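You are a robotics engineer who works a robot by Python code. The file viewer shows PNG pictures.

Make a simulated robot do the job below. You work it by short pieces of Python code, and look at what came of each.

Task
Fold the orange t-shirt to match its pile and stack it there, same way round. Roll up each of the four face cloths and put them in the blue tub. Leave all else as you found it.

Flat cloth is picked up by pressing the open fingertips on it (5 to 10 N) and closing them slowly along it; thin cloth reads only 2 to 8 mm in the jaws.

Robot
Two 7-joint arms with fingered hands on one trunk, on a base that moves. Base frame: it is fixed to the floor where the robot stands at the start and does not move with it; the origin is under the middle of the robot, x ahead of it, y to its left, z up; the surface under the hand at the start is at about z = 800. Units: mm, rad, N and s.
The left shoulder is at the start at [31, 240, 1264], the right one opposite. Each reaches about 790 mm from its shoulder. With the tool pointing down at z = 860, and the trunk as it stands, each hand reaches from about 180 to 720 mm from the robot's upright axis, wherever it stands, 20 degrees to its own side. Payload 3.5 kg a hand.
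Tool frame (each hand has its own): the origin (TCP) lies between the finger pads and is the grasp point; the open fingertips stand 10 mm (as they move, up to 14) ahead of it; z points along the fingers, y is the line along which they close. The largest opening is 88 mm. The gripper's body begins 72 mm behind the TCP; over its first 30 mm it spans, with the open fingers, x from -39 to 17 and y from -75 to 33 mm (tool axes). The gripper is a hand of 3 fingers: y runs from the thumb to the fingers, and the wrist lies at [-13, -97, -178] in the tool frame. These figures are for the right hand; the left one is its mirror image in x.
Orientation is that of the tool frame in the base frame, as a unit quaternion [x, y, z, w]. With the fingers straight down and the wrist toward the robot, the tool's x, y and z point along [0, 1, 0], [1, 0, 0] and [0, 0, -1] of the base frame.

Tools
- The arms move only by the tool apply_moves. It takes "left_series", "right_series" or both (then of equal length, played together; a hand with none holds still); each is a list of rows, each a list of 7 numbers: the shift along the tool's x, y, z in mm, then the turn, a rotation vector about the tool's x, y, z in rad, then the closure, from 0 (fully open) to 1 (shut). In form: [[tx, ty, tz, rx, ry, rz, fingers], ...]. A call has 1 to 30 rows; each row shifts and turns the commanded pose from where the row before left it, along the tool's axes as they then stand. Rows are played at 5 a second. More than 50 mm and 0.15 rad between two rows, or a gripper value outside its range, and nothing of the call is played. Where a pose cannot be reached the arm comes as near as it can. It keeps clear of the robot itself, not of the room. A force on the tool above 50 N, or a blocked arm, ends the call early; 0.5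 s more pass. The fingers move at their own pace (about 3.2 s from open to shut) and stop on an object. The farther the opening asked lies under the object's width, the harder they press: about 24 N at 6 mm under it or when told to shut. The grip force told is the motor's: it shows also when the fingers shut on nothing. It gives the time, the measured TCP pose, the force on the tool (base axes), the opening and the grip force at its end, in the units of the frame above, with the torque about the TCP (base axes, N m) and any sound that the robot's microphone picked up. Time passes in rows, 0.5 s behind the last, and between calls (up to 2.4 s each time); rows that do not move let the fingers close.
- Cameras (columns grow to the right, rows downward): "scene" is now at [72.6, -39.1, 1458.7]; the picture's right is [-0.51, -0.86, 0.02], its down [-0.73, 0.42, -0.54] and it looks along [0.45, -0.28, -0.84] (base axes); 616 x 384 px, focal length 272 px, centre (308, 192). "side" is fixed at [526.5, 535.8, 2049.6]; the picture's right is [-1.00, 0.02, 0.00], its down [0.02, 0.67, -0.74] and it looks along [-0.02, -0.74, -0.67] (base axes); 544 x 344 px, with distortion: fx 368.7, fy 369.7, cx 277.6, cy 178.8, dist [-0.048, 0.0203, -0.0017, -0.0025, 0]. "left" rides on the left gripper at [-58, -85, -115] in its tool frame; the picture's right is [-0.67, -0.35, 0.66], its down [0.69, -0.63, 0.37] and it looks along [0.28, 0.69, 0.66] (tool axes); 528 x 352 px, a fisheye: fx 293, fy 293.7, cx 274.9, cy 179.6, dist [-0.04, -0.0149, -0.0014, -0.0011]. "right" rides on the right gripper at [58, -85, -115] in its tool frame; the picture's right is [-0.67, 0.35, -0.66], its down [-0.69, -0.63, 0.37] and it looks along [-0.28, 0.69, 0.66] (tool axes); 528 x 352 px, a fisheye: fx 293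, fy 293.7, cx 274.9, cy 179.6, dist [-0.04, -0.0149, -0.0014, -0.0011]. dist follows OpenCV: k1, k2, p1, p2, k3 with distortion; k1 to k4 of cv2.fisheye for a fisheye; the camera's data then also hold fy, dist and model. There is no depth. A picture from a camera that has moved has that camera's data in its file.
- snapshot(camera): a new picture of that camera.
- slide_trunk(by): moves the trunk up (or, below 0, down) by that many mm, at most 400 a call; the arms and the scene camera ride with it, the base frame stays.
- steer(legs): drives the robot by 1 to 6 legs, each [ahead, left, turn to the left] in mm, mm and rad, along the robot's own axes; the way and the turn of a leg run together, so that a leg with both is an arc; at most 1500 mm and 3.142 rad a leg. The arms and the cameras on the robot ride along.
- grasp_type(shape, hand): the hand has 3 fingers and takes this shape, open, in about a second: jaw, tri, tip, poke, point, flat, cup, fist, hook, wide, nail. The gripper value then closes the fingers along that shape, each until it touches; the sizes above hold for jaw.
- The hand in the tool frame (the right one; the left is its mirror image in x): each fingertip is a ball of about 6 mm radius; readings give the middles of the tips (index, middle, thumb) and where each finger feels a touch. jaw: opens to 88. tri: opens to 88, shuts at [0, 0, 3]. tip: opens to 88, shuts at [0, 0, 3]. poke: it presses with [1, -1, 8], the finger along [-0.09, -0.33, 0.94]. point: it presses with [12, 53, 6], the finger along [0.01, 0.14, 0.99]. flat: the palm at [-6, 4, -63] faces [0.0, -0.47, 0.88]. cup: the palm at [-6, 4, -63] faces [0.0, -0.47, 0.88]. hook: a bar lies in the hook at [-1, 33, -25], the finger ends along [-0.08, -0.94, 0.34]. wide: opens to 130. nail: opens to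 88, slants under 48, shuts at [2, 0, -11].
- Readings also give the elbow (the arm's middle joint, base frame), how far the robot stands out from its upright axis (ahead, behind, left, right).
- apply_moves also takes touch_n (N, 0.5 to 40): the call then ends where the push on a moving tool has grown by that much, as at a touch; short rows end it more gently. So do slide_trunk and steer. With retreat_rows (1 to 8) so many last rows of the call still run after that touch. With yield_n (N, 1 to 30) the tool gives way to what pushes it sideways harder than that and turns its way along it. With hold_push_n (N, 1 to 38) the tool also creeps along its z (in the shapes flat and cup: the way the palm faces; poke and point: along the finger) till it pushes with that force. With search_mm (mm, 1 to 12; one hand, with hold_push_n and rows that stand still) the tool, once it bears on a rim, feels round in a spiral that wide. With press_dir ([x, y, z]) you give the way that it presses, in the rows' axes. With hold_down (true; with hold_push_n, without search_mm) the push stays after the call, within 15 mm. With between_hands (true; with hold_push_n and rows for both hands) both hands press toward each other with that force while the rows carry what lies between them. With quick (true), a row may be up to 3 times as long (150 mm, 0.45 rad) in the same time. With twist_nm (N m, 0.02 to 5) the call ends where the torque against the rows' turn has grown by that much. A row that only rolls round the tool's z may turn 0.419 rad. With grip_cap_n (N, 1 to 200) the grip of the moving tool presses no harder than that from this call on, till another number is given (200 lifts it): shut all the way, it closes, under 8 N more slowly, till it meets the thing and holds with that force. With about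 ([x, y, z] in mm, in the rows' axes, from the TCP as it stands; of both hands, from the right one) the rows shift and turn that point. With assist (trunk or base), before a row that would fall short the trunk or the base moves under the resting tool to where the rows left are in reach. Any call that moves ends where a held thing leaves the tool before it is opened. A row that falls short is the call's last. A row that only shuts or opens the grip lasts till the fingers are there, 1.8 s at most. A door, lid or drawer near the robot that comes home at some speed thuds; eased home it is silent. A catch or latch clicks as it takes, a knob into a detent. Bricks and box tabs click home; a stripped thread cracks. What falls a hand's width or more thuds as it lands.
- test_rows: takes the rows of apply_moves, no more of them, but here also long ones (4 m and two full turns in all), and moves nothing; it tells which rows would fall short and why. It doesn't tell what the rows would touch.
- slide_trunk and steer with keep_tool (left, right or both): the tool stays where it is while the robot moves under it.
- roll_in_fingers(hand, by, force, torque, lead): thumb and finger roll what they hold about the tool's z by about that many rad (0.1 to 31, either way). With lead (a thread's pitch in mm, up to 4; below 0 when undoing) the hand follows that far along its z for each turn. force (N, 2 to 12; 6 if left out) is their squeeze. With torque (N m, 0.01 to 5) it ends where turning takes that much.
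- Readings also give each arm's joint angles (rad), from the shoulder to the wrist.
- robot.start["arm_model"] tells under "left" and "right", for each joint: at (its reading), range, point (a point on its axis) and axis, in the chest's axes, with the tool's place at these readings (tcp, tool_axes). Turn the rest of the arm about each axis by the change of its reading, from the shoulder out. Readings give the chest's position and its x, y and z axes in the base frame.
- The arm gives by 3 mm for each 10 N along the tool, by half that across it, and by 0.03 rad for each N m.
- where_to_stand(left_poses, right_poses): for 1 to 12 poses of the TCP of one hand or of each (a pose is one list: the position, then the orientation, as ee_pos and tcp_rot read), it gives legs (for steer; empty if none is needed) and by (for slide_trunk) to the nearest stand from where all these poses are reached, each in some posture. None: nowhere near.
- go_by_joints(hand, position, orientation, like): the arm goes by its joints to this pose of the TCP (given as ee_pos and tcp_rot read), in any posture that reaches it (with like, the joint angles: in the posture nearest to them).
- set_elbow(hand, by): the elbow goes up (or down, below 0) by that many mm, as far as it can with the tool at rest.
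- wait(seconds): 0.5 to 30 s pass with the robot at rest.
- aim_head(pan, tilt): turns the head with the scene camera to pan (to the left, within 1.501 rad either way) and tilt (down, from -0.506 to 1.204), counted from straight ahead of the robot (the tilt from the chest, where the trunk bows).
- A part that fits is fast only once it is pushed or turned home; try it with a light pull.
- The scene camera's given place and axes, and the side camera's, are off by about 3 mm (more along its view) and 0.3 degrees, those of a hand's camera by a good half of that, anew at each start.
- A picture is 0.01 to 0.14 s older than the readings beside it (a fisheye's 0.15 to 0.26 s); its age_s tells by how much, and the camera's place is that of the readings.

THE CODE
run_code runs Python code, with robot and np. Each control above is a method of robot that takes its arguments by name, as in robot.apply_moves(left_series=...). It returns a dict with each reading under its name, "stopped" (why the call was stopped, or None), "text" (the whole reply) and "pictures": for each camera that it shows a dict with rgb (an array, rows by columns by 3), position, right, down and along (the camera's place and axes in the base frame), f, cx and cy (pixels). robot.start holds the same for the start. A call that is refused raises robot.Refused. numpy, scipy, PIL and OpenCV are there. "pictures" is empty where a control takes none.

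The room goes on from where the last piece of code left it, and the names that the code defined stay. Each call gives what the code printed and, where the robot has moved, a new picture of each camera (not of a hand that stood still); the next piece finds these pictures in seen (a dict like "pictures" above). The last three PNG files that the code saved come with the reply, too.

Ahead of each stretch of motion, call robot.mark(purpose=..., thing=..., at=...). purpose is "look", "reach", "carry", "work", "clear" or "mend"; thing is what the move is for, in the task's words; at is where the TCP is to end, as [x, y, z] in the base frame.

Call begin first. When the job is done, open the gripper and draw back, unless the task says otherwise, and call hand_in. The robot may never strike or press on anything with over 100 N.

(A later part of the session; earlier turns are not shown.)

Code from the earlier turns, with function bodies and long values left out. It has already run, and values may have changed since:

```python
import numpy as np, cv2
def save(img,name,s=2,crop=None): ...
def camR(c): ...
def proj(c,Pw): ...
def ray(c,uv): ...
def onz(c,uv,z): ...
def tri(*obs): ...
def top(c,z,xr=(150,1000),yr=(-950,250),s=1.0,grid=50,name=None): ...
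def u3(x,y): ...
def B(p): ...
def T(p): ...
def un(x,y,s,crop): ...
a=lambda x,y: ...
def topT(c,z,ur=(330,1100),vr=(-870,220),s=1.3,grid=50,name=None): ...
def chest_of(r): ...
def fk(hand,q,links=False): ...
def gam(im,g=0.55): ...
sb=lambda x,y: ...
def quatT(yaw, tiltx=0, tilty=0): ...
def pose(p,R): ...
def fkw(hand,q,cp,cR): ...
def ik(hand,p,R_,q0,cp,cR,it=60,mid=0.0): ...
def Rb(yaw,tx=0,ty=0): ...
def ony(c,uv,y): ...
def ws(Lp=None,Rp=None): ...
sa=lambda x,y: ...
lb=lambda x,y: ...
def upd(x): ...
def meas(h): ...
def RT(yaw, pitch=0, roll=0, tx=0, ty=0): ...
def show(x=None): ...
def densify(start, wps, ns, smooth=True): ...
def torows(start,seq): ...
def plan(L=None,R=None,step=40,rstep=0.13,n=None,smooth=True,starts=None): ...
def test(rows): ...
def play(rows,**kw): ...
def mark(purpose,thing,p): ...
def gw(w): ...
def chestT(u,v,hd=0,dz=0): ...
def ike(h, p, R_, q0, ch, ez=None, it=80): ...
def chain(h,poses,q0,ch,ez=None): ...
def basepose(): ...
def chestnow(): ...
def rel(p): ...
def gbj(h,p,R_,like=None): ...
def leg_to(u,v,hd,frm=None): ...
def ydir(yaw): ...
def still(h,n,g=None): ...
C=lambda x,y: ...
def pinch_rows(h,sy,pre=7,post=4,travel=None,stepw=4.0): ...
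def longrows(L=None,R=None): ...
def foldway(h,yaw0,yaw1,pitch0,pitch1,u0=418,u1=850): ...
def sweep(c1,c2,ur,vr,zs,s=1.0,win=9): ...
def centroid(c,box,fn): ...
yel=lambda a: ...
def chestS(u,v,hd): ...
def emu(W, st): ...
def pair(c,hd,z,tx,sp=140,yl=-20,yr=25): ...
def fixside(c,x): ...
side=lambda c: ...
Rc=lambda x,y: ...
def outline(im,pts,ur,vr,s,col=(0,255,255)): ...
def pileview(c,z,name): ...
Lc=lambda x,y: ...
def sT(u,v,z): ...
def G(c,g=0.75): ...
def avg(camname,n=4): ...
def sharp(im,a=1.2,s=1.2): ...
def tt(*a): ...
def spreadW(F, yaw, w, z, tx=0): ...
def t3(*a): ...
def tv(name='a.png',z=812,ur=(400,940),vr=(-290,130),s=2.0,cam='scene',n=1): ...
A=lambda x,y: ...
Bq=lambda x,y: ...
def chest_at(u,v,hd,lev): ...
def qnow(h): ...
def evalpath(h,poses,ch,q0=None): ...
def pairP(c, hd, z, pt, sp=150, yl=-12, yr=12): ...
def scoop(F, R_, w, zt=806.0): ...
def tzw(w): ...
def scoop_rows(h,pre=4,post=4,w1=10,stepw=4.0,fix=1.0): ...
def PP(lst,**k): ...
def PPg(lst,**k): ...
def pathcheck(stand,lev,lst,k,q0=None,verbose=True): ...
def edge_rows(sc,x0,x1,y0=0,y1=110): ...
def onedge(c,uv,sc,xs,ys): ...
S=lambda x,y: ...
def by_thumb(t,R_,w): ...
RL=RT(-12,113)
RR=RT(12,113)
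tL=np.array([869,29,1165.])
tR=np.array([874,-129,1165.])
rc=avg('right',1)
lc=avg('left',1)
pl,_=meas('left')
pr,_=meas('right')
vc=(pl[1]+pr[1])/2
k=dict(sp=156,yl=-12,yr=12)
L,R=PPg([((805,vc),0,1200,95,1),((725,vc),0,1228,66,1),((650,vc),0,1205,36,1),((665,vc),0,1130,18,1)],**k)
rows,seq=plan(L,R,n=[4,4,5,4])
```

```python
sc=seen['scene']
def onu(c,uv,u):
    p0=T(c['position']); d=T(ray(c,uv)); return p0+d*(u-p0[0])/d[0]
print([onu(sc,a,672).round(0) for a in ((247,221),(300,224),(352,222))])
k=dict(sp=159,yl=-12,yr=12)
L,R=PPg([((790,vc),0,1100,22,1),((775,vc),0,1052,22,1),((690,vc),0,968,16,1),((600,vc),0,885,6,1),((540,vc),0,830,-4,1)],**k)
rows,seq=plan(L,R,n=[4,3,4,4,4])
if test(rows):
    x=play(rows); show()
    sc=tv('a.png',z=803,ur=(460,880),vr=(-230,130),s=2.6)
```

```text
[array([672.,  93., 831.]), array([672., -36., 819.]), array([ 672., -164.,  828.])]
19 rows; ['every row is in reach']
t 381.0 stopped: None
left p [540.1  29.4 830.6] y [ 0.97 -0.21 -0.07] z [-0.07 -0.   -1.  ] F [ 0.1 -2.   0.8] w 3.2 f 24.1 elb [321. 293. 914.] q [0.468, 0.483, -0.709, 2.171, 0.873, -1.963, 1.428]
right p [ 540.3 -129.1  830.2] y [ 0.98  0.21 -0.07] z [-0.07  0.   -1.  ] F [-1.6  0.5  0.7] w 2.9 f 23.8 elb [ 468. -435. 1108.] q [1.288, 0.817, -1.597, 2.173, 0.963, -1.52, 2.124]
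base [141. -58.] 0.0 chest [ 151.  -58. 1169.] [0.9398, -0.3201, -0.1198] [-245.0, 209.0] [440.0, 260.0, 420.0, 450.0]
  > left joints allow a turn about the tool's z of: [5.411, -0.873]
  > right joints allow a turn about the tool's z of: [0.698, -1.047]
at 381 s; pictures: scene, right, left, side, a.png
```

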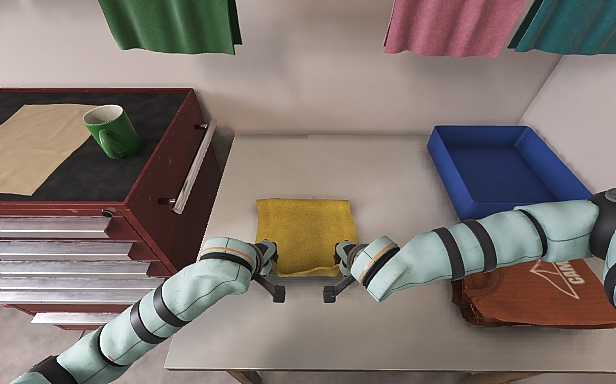

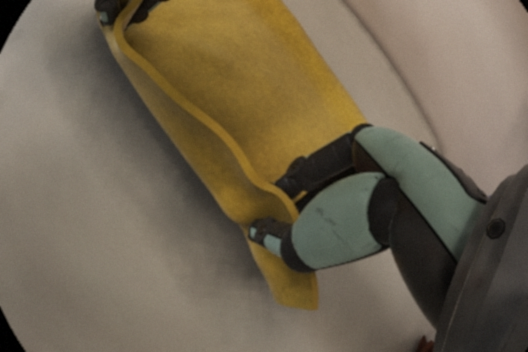

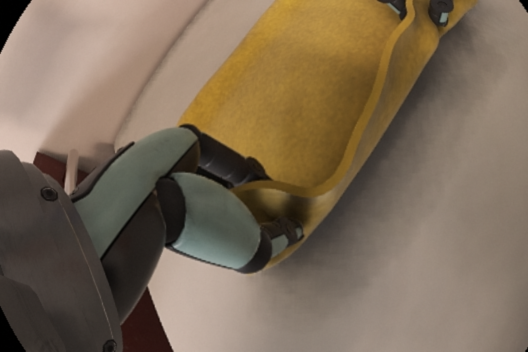

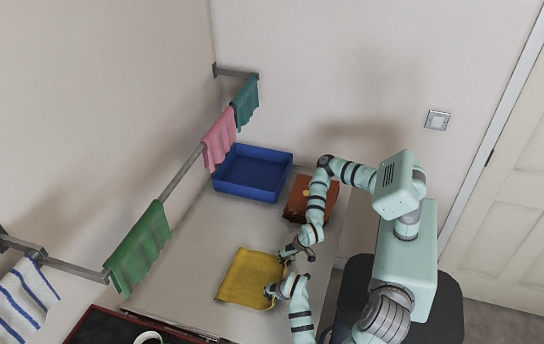

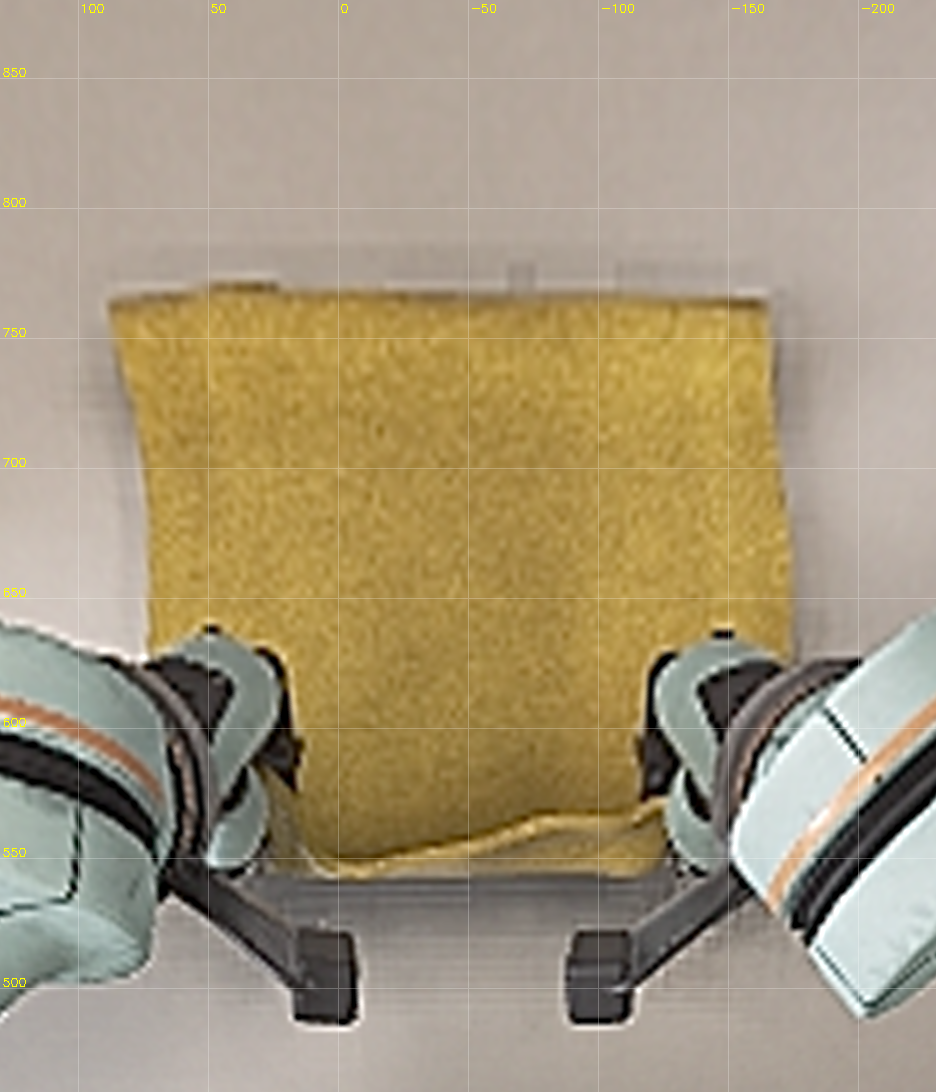

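```python
sc=avg('scene',3); sd=avg('side',3); rc=avg('right',1); lc=avg('left',1)
save(gam(sharp(sc['rgb']),0.8),'a.png',9,(245,185,365,290))
save(gam(sharp(sd['rgb']),0.8),'b.png',11,(205,235,300,320))
d=side(sd); d['rgb']=gam(sharp(sd['rgb'],.6),0.8); topT(d,803,(460,880),(-230,130),2.6,name='c.png')
```

```text
at 381 s; pictures: a.png, b.png, c.png
```

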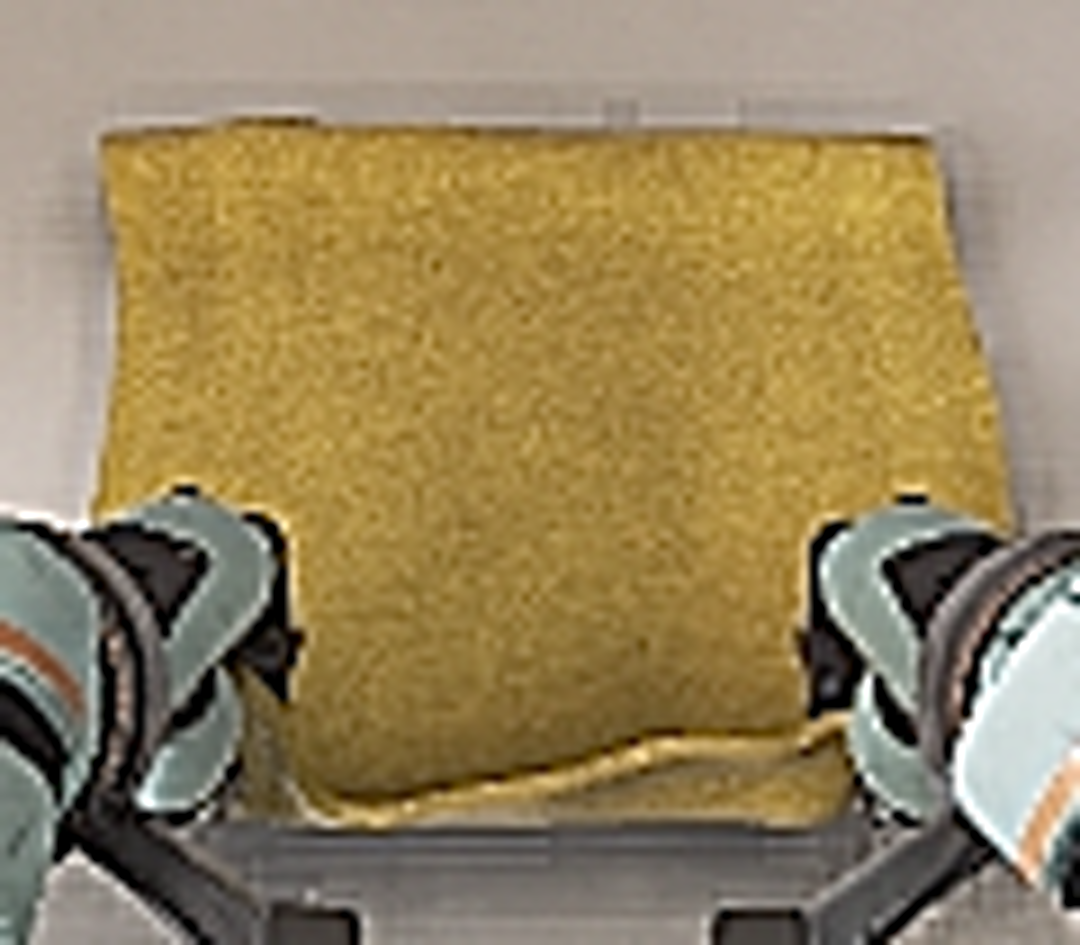

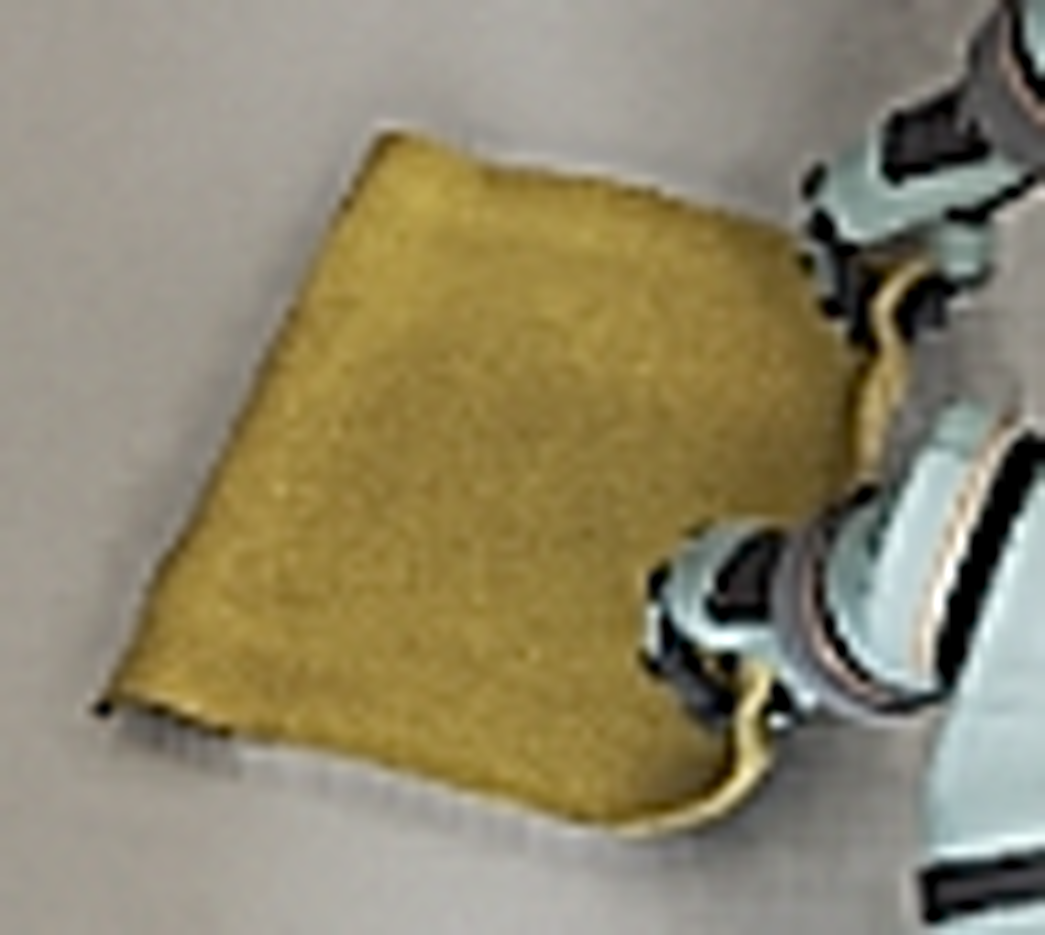

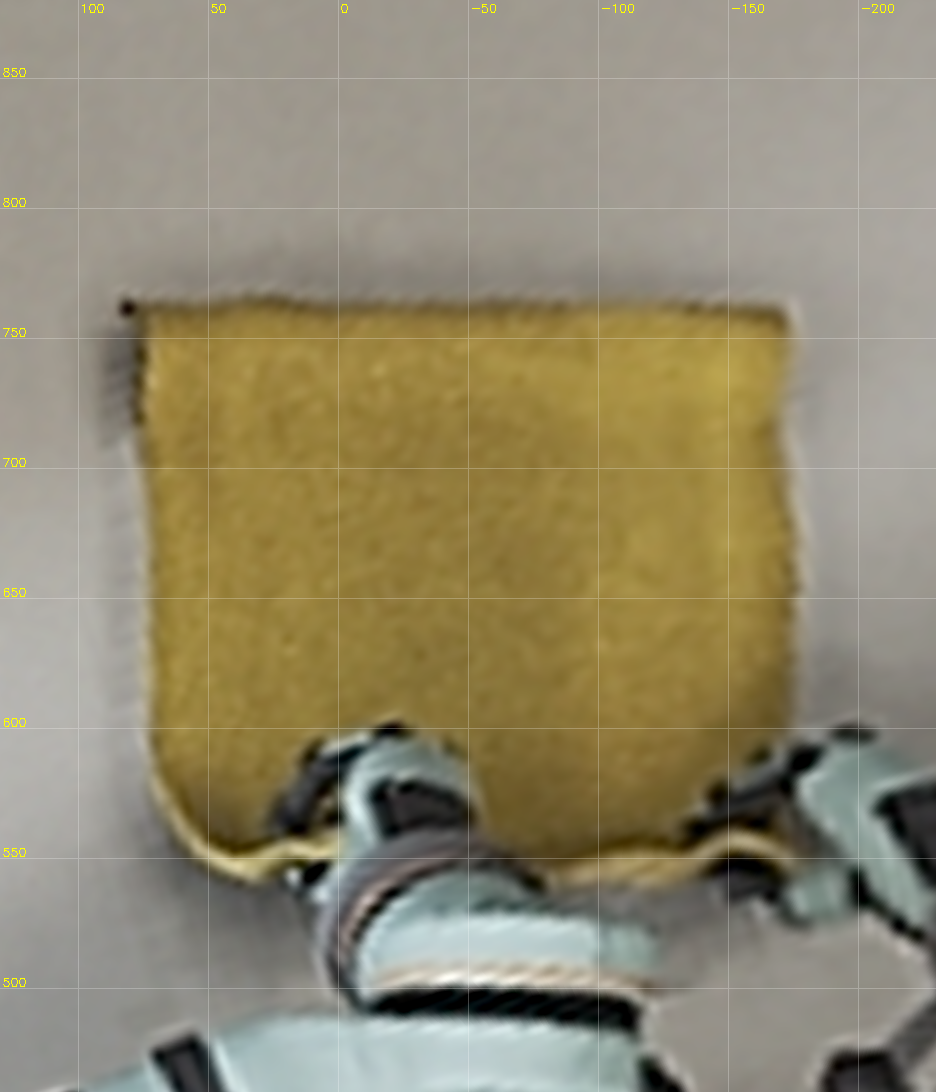

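```python
L,R=PPg([((610,vc),0,930,6,1),((720,vc),0,1060,18,1),((800,vc),0,1150,22,1)],**k)
rows,seq=plan(L,R,n=[3,4,4])
if test(rows):
    mark('mend','yellow face cloth',(510,vc-80,830))
    x=play(rows); show()
    sc=seen['scene'] if False else x['pictures']['scene']; sd=side(x['pictures']['side'])
    save(gam(sharp(sc['rgb']),0.8),'a.png',5,(215,40,405,240))
    save(gam(sharp(sd['rgb']),0.8),'b.png',8,(170,190,290,310))
```

```text
13 rows; ['every row is in reach']
t 384.2 stopped: None
left p [ 800.1   30.1 1150.7] y [ 0.91 -0.21  0.37] z [ 0.38  0.01 -0.93] F [ 0.1 -2.4 -0.1] w 3.2 f 24.2 elb [ 495.  229. 1104.] q [1.309, 0.457, -0.403, 1.525, 0.974, -1.791, 1.042]
right p [ 799.4 -128.5 1151. ] y [0.91 0.21 0.37] z [ 0.38 -0.   -0.93] F [-2.   3.   1.5] w 2.6 f 24.3 elb [ 483. -399. 1261.] q [1.801, 0.857, -1.316, 1.539, 1.264, -1.262, 1.407]
base [141. -58.] 0.0 chest [ 152.  -58. 1169.] [0.9397, -0.3201, -0.1207] [-245.0, 209.0] [690.0, 260.0, 360.0, 410.0]
  > left joints allow a turn about the tool's z of: [1.571, -1.745]
  > right joints allow a turn about the tool's z of: [1.745, -1.571]
Traceback (most recent call last):
  File "code126", line 7, in <module>
    sc=seen['scene'] if False else x['pictures']['scene']; sd=side(x['pictures']['side'])
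                                   ~~~~~~~~~~~~~^^^^^^^^^
KeyError: 'scene'
at 385 s; pictures: scene, right, left, side
```

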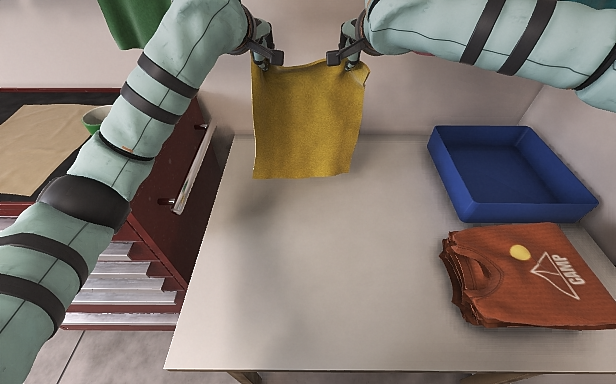

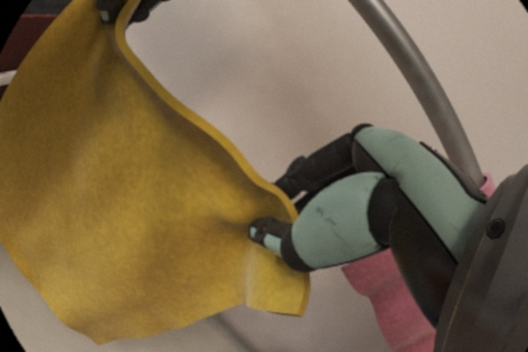

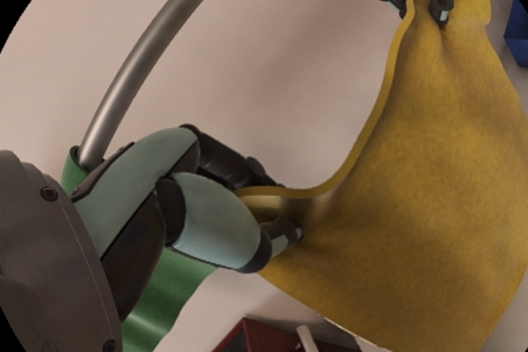

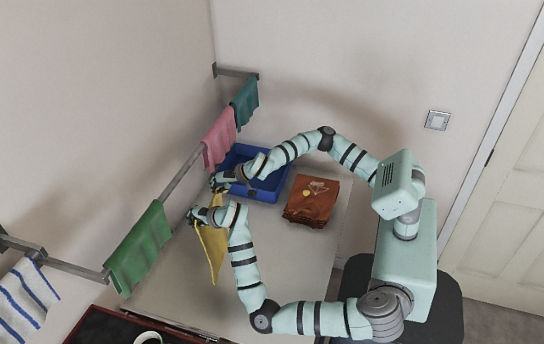

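```python
sc=avg('scene',2); sd=side(avg('side',3)); rc=seen['right']
save(gam(sharp(sc['rgb']),0.8),'a.png',6,(225,40,395,200))
save(gam(sharp(sd['rgb']),0.8),'b.png',10,(175,190,265,300))
print('Rcorner',t3((sc,(348.5,172.5)),(rc,(97,343))))
print('Lcorner',t3((sc,(253,178)),(sd,(216,286))))
```

```text
Rcorner (array([ 797.7, -158.8,  874.8]), [2.8, 2.8])
Lcorner (array([742.4,  79.1, 905.2]), [3.5, 3.5])
at 389 s; pictures: a.png, b.png
```

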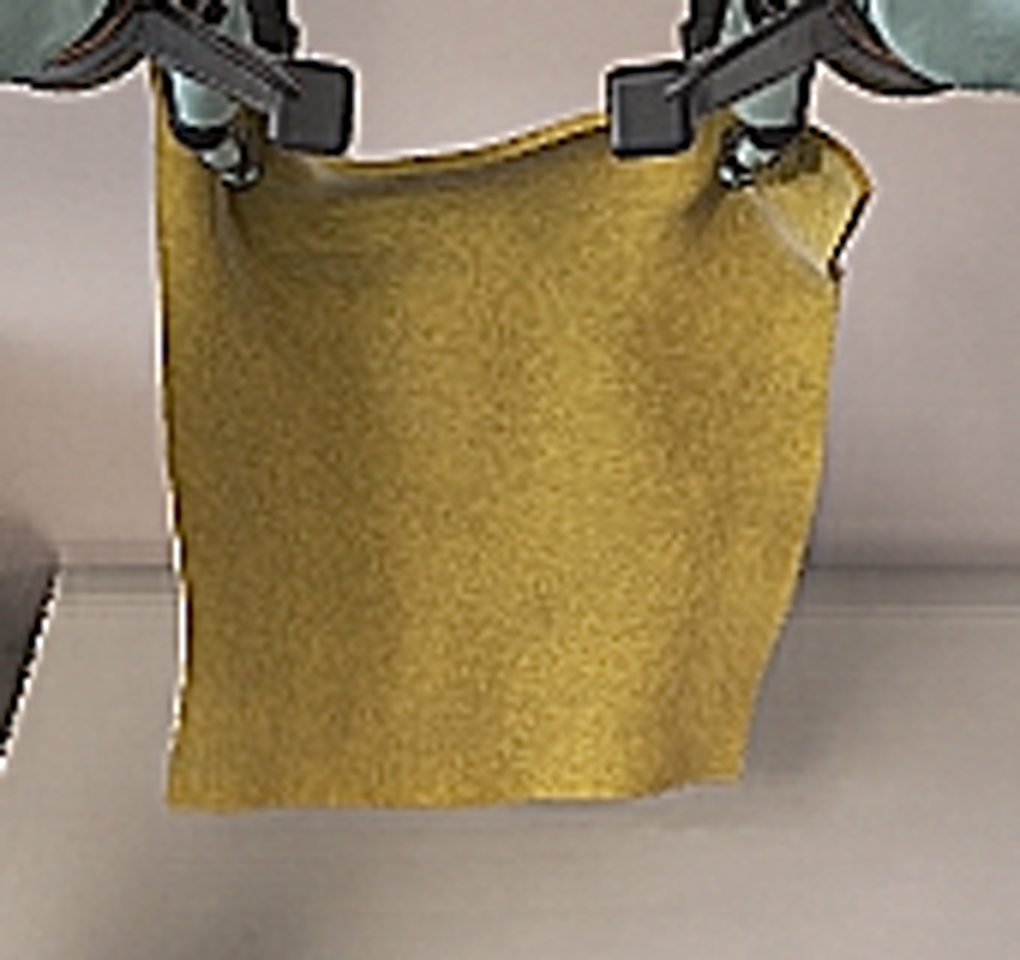

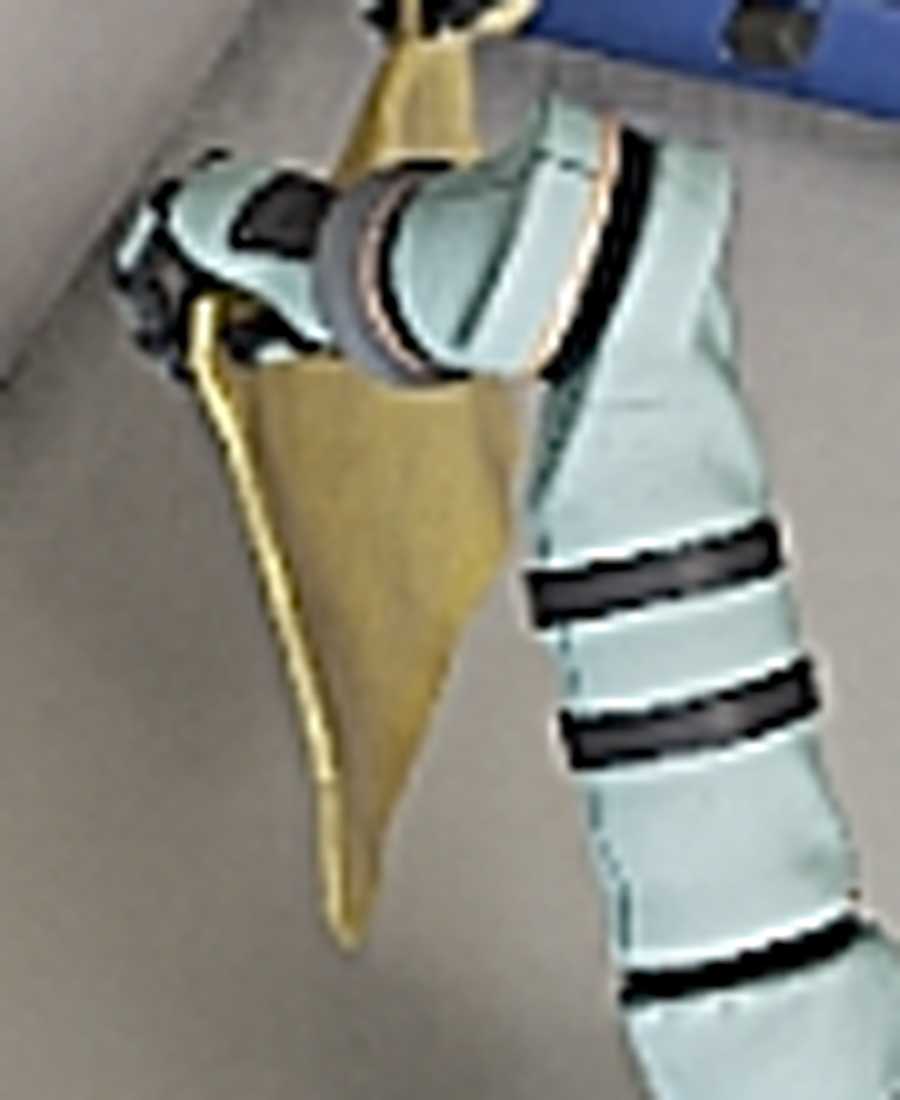

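```python
L,R=PPg([((850,vc),0,1118,24,1),((782,vc),0,1072,22,1),((735,vc),0,1030,20,1),((645,vc),0,940,12,1),((575,vc),0,872,3,1),((528,vc),0,828,-6,1)],**k)
rows,seq=plan(L,R,n=[4,3,2,4,3,4])
if test(rows):
    mark('carry','yellow face cloth',R[-1][0])
    x=play(rows); show()
    sc=tv('a.png',z=803,ur=(460,880),vr=(-230,130),s=2.6)
    sd=avg('side',2); save(gam(sharp(sd['rgb']),0.8),'b.png',11,(200,235,300,320))
```

```text
20 rows; ['every row is in reach']
t 393.5 stopped: None
left p [527.8  28.2 828.2] y [ 0.97 -0.21 -0.1 ] z [-0.1  -0.   -0.99] F [ 0.1 -1.7  0.5] w 1.7 f 24.5 elb [309. 285. 906.] q [0.428, 0.445, -0.684, 2.187, 0.894, -2.019, 1.424]
right p [ 528.  -129.7  827.6] y [ 0.97  0.21 -0.1 ] z [-0.11  0.01 -0.99] F [-1.5  0.6  0.5] w 2.9 f 23.4 elb [ 463. -439. 1099.] q [1.244, 0.822, -1.562, 2.192, 0.988, -1.541, 2.098]
base [141. -58.] 0.0 chest [ 150.  -58. 1169.] [0.9398, -0.3201, -0.1194] [-245.0, 209.0] [430.0, 260.0, 410.0, 450.0]
  > left joints allow a turn about the tool's z of: [5.411, -0.873]
  > right joints allow a turn about the tool's z of: [0.698, -1.047]
at 393 s; pictures: scene, right, left, side, a.png, b.png
```

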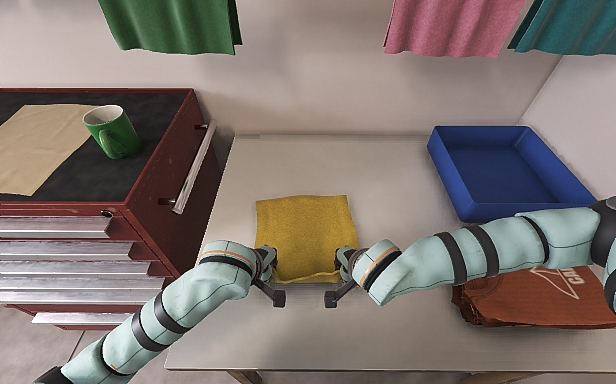

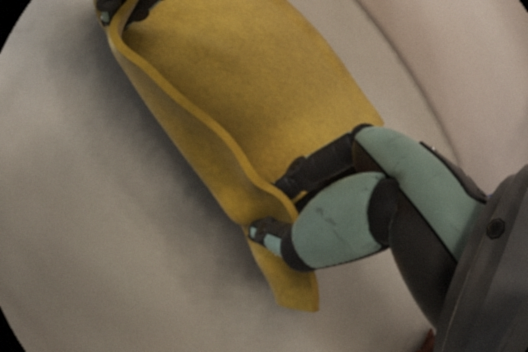

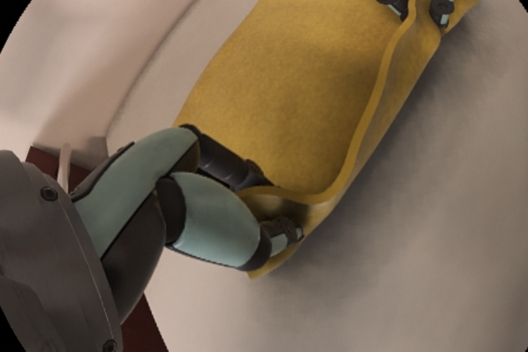

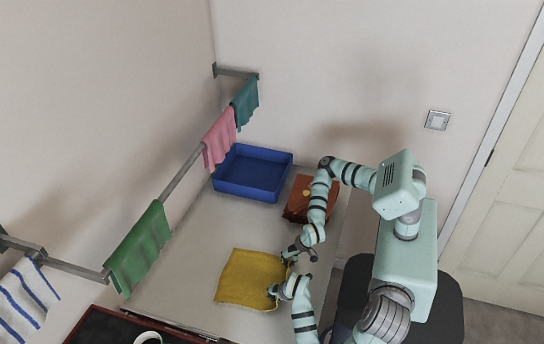

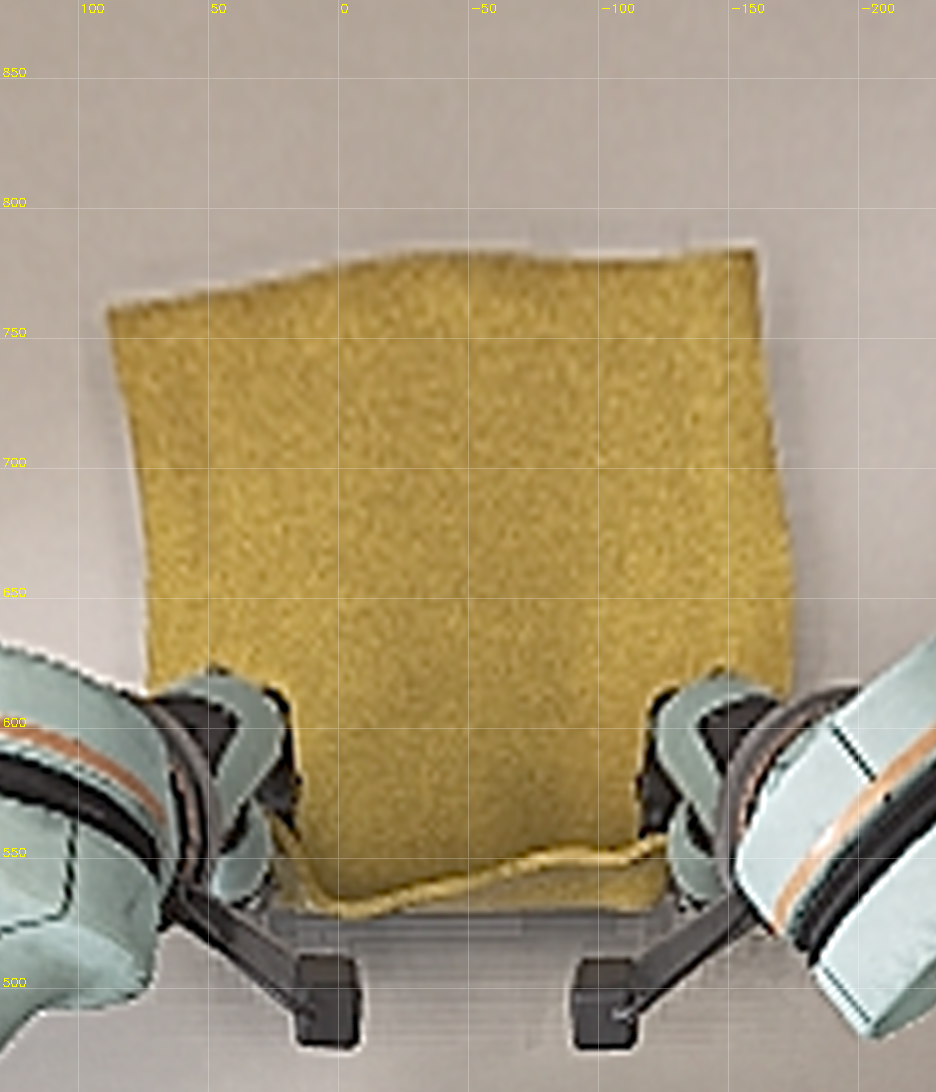

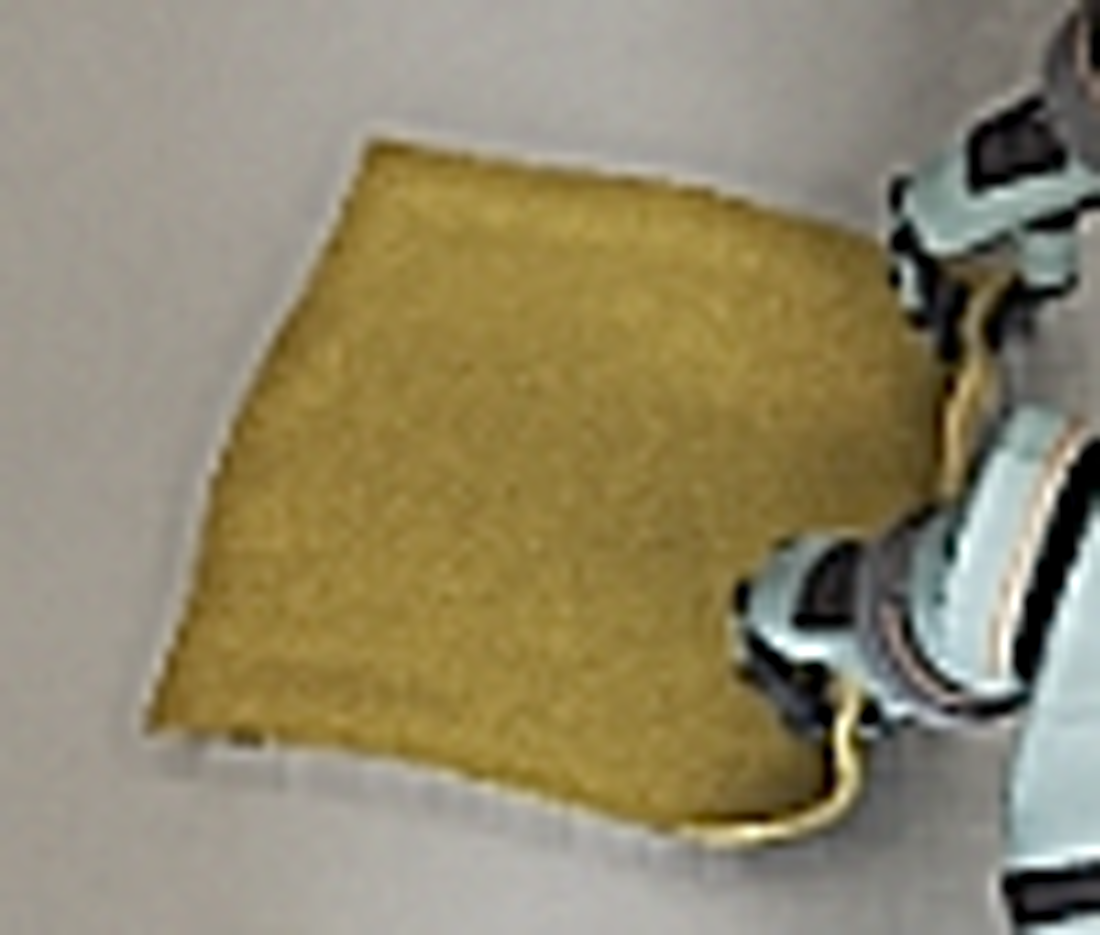

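```python
k=dict(sp=158,yl=-12,yr=12)
L,R=PPg([((532,vc),0,823,-45,1)],**k)
rows,seq=plan(L,R,n=[6])
if test(rows):
    mark('work','yellow face cloth',(560,vc-79,820))
    x=play(rows); show()
    rc=avg('right',1); lc=avg('left',1); sd=avg('side',2)
    save(gam(sharp(rc['rgb']),0.7),'a.png',3,(30,0,380,352)); save(gam(sharp(lc['rgb']),0.7),'b.png',3,(170,0,520,352)); save(gam(sharp(sd['rgb']),0.8),'c.png',11,(200,235,300,320))
```

```text
6 rows; ['every row is in reach']
t 395.2 stopped: None
left p [531.9  28.7 823. ] y [ 0.69 -0.21 -0.69] z [-0.7   0.   -0.71] F [-0.1 -2.8  0.9] w 1.4 f 24.2 elb [390. 257. 947.] q [0.717, 0.398, -0.595, 1.681, 1.82, -2.423, 1.674]
right p [ 531.7 -128.8  822.7] y [ 0.7   0.2  -0.69] z [-0.7  -0.   -0.71] F [-1.5  0.9 -1.3] w 2.9 f 24.0 elb [ 482. -409. 1115.] q [1.339, 0.74, -1.503, 1.689, 1.922, -1.388, 1.44]
base [141. -58.] 0.0 chest [ 151.  -58. 1169.] [0.9398, -0.3201, -0.1199] [-245.0, 209.0] [510.0, 260.0, 390.0, 420.0]
  > left joints allow a turn about the tool's z of: [1.745, -1.571]
  > right joints allow a turn about the tool's z of: [1.571, -1.745]
at 395 s; pictures: scene, right, left, side, a.png, b.png, c.png
```

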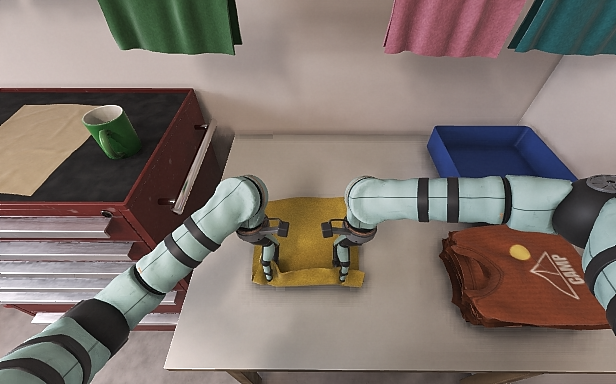

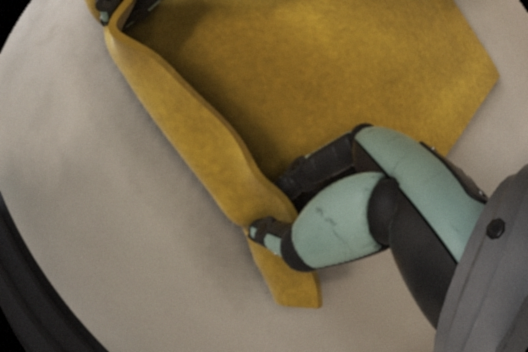

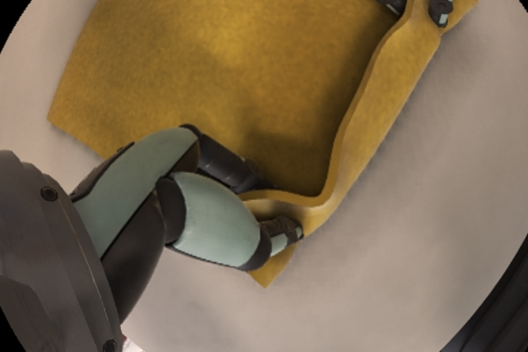

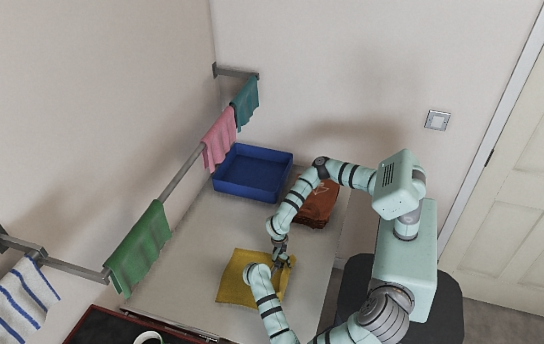

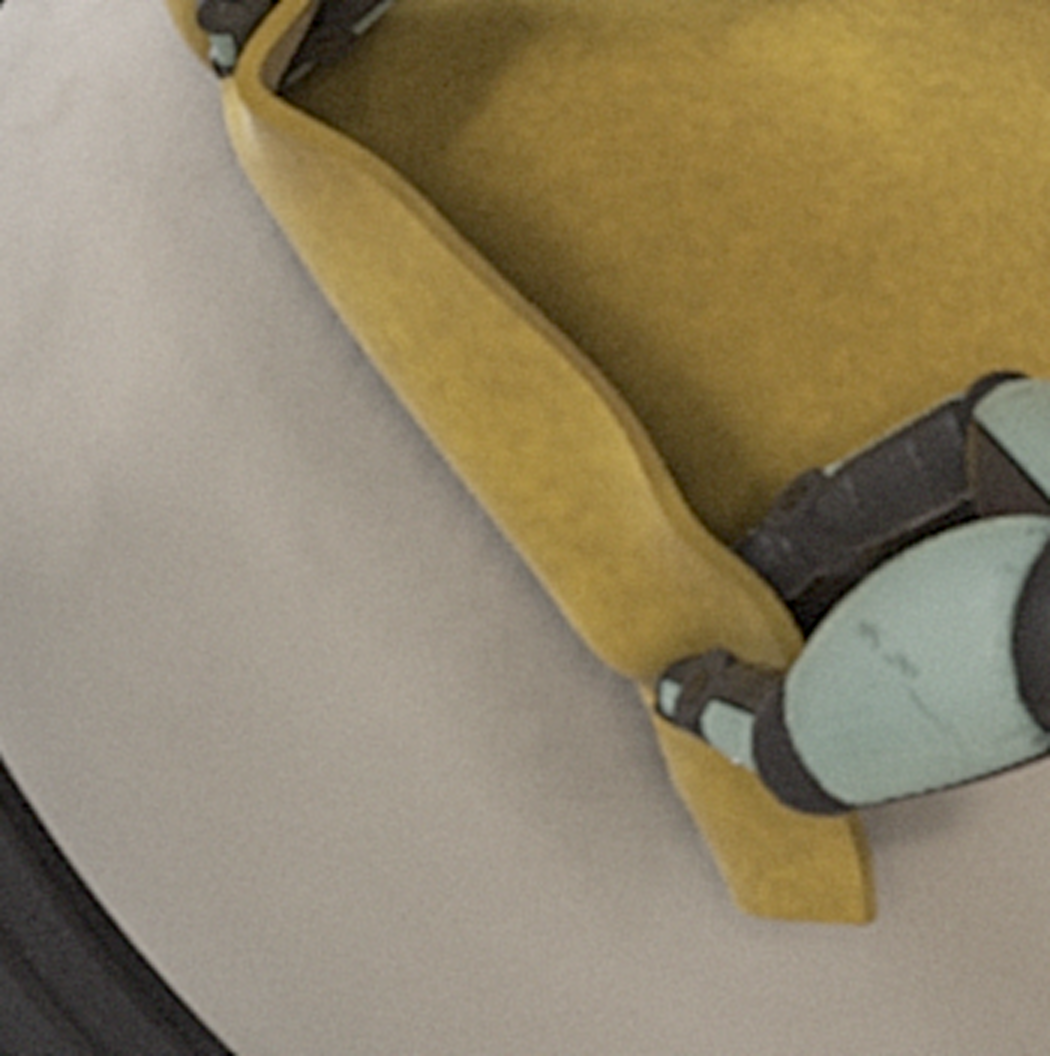

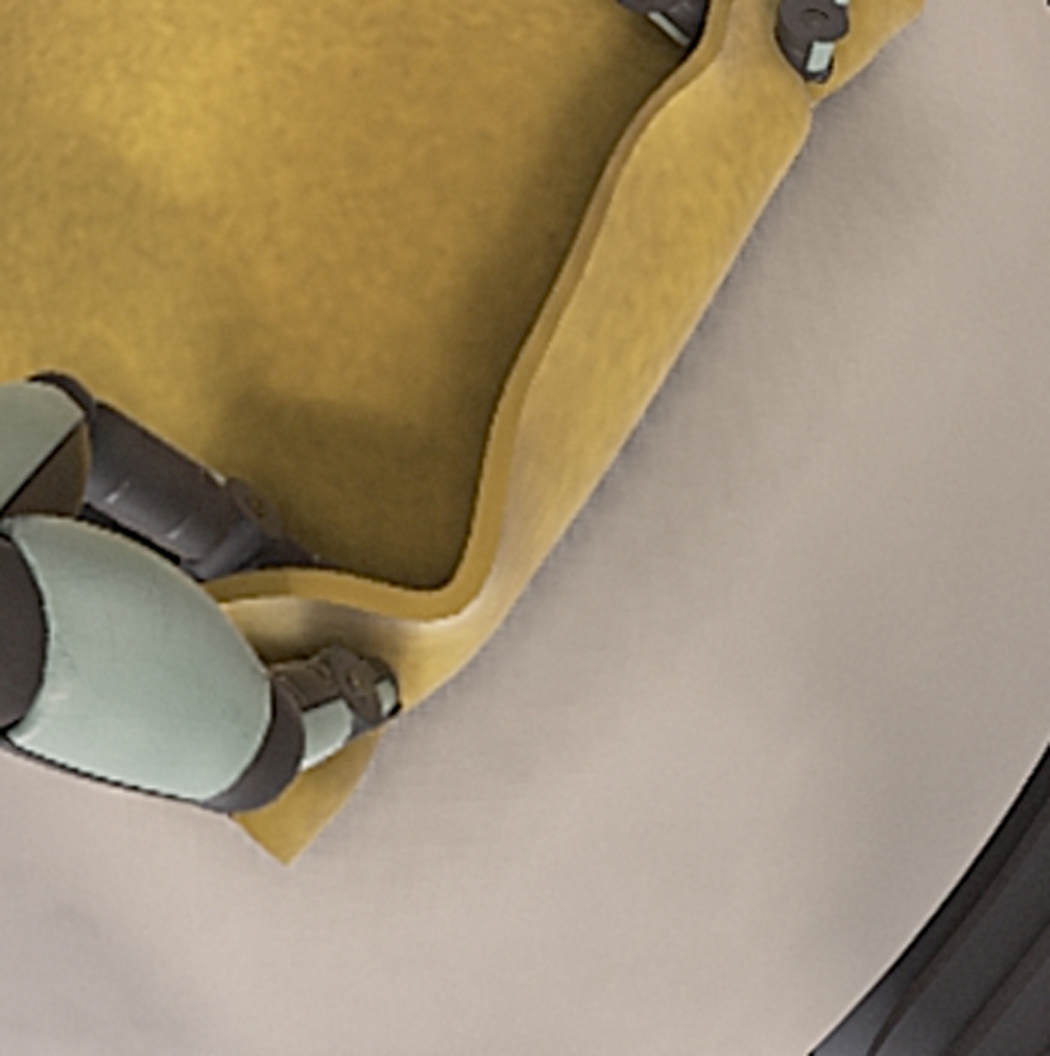

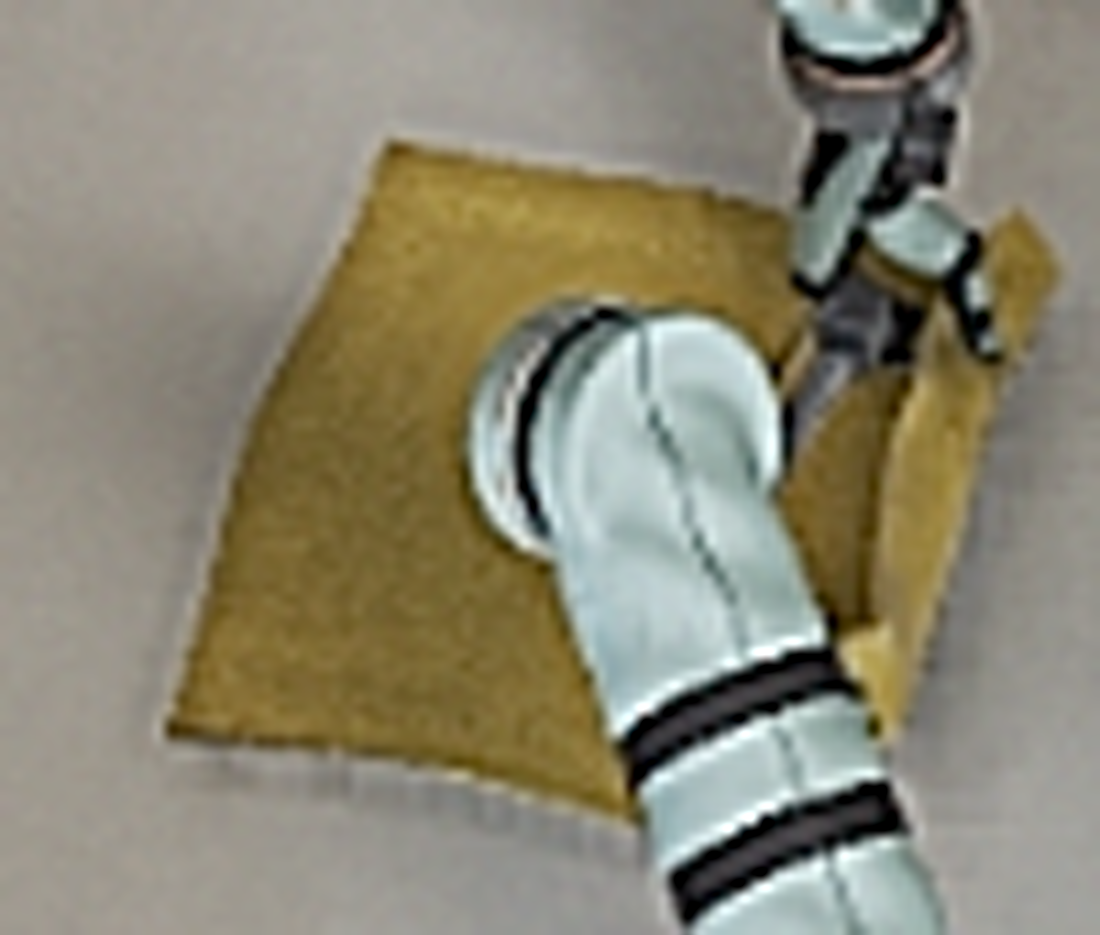

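```python
L,R=PPg([((546,vc),0,825,-36,gw(20)),((565,vc),0,819,-14,gw(28)),((571,vc),0,818,-8,gw(28)),((565,vc),0,850,-4,gw(30))],**k)
rows,seq=plan(L,R,n=[4,4,2,3])
if test(rows):
    x=play(rows); show()
    rc=avg('right',1); lc=avg('left',1); sd=avg('side',2)
    save(gam(sharp(rc['rgb']),0.7),'a.png',3,(30,0,380,352)); save(gam(sharp(lc['rgb']),0.7),'b.png',3,(170,0,520,352))
    sc=tv('c.png',z=808,ur=(460,880),vr=(-230,130),s=2.6)
```

```text
13 rows; ['every row is in reach']
t 398.3 stopped: None
left p [565.   28.7 849.7] y [ 0.98 -0.21 -0.07] z [-0.07  0.   -1.  ] F [ 0.4 -0.5 -1.5] w 29.3 f 0.1 elb [328. 266. 907.] q [0.487, 0.38, -0.588, 2.117, 0.916, -2.049, 1.344]
right p [ 564.7 -128.8  850.5] y [ 0.98  0.2  -0.07] z [-0.07 -0.   -1.  ] F [-0.6  1.3 -1.3] w 29.9 f 0.1 elb [ 470. -435. 1120.] q [1.321, 0.834, -1.536, 2.129, 1.049, -1.497, 2.032]
base [141. -58.] 0.0 chest [ 150.  -59. 1168.] [0.9398, -0.3201, -0.1196] [-245.0, 209.0] [480.0, 260.0, 390.0, 450.0]
  > left joints allow a turn about the tool's z of: [5.236, -0.873]
  > right joints allow a turn about the tool's z of: [0.698, -0.873]
at 399 s; pictures: scene, right, left, side, a.png, b.png, c.png
```

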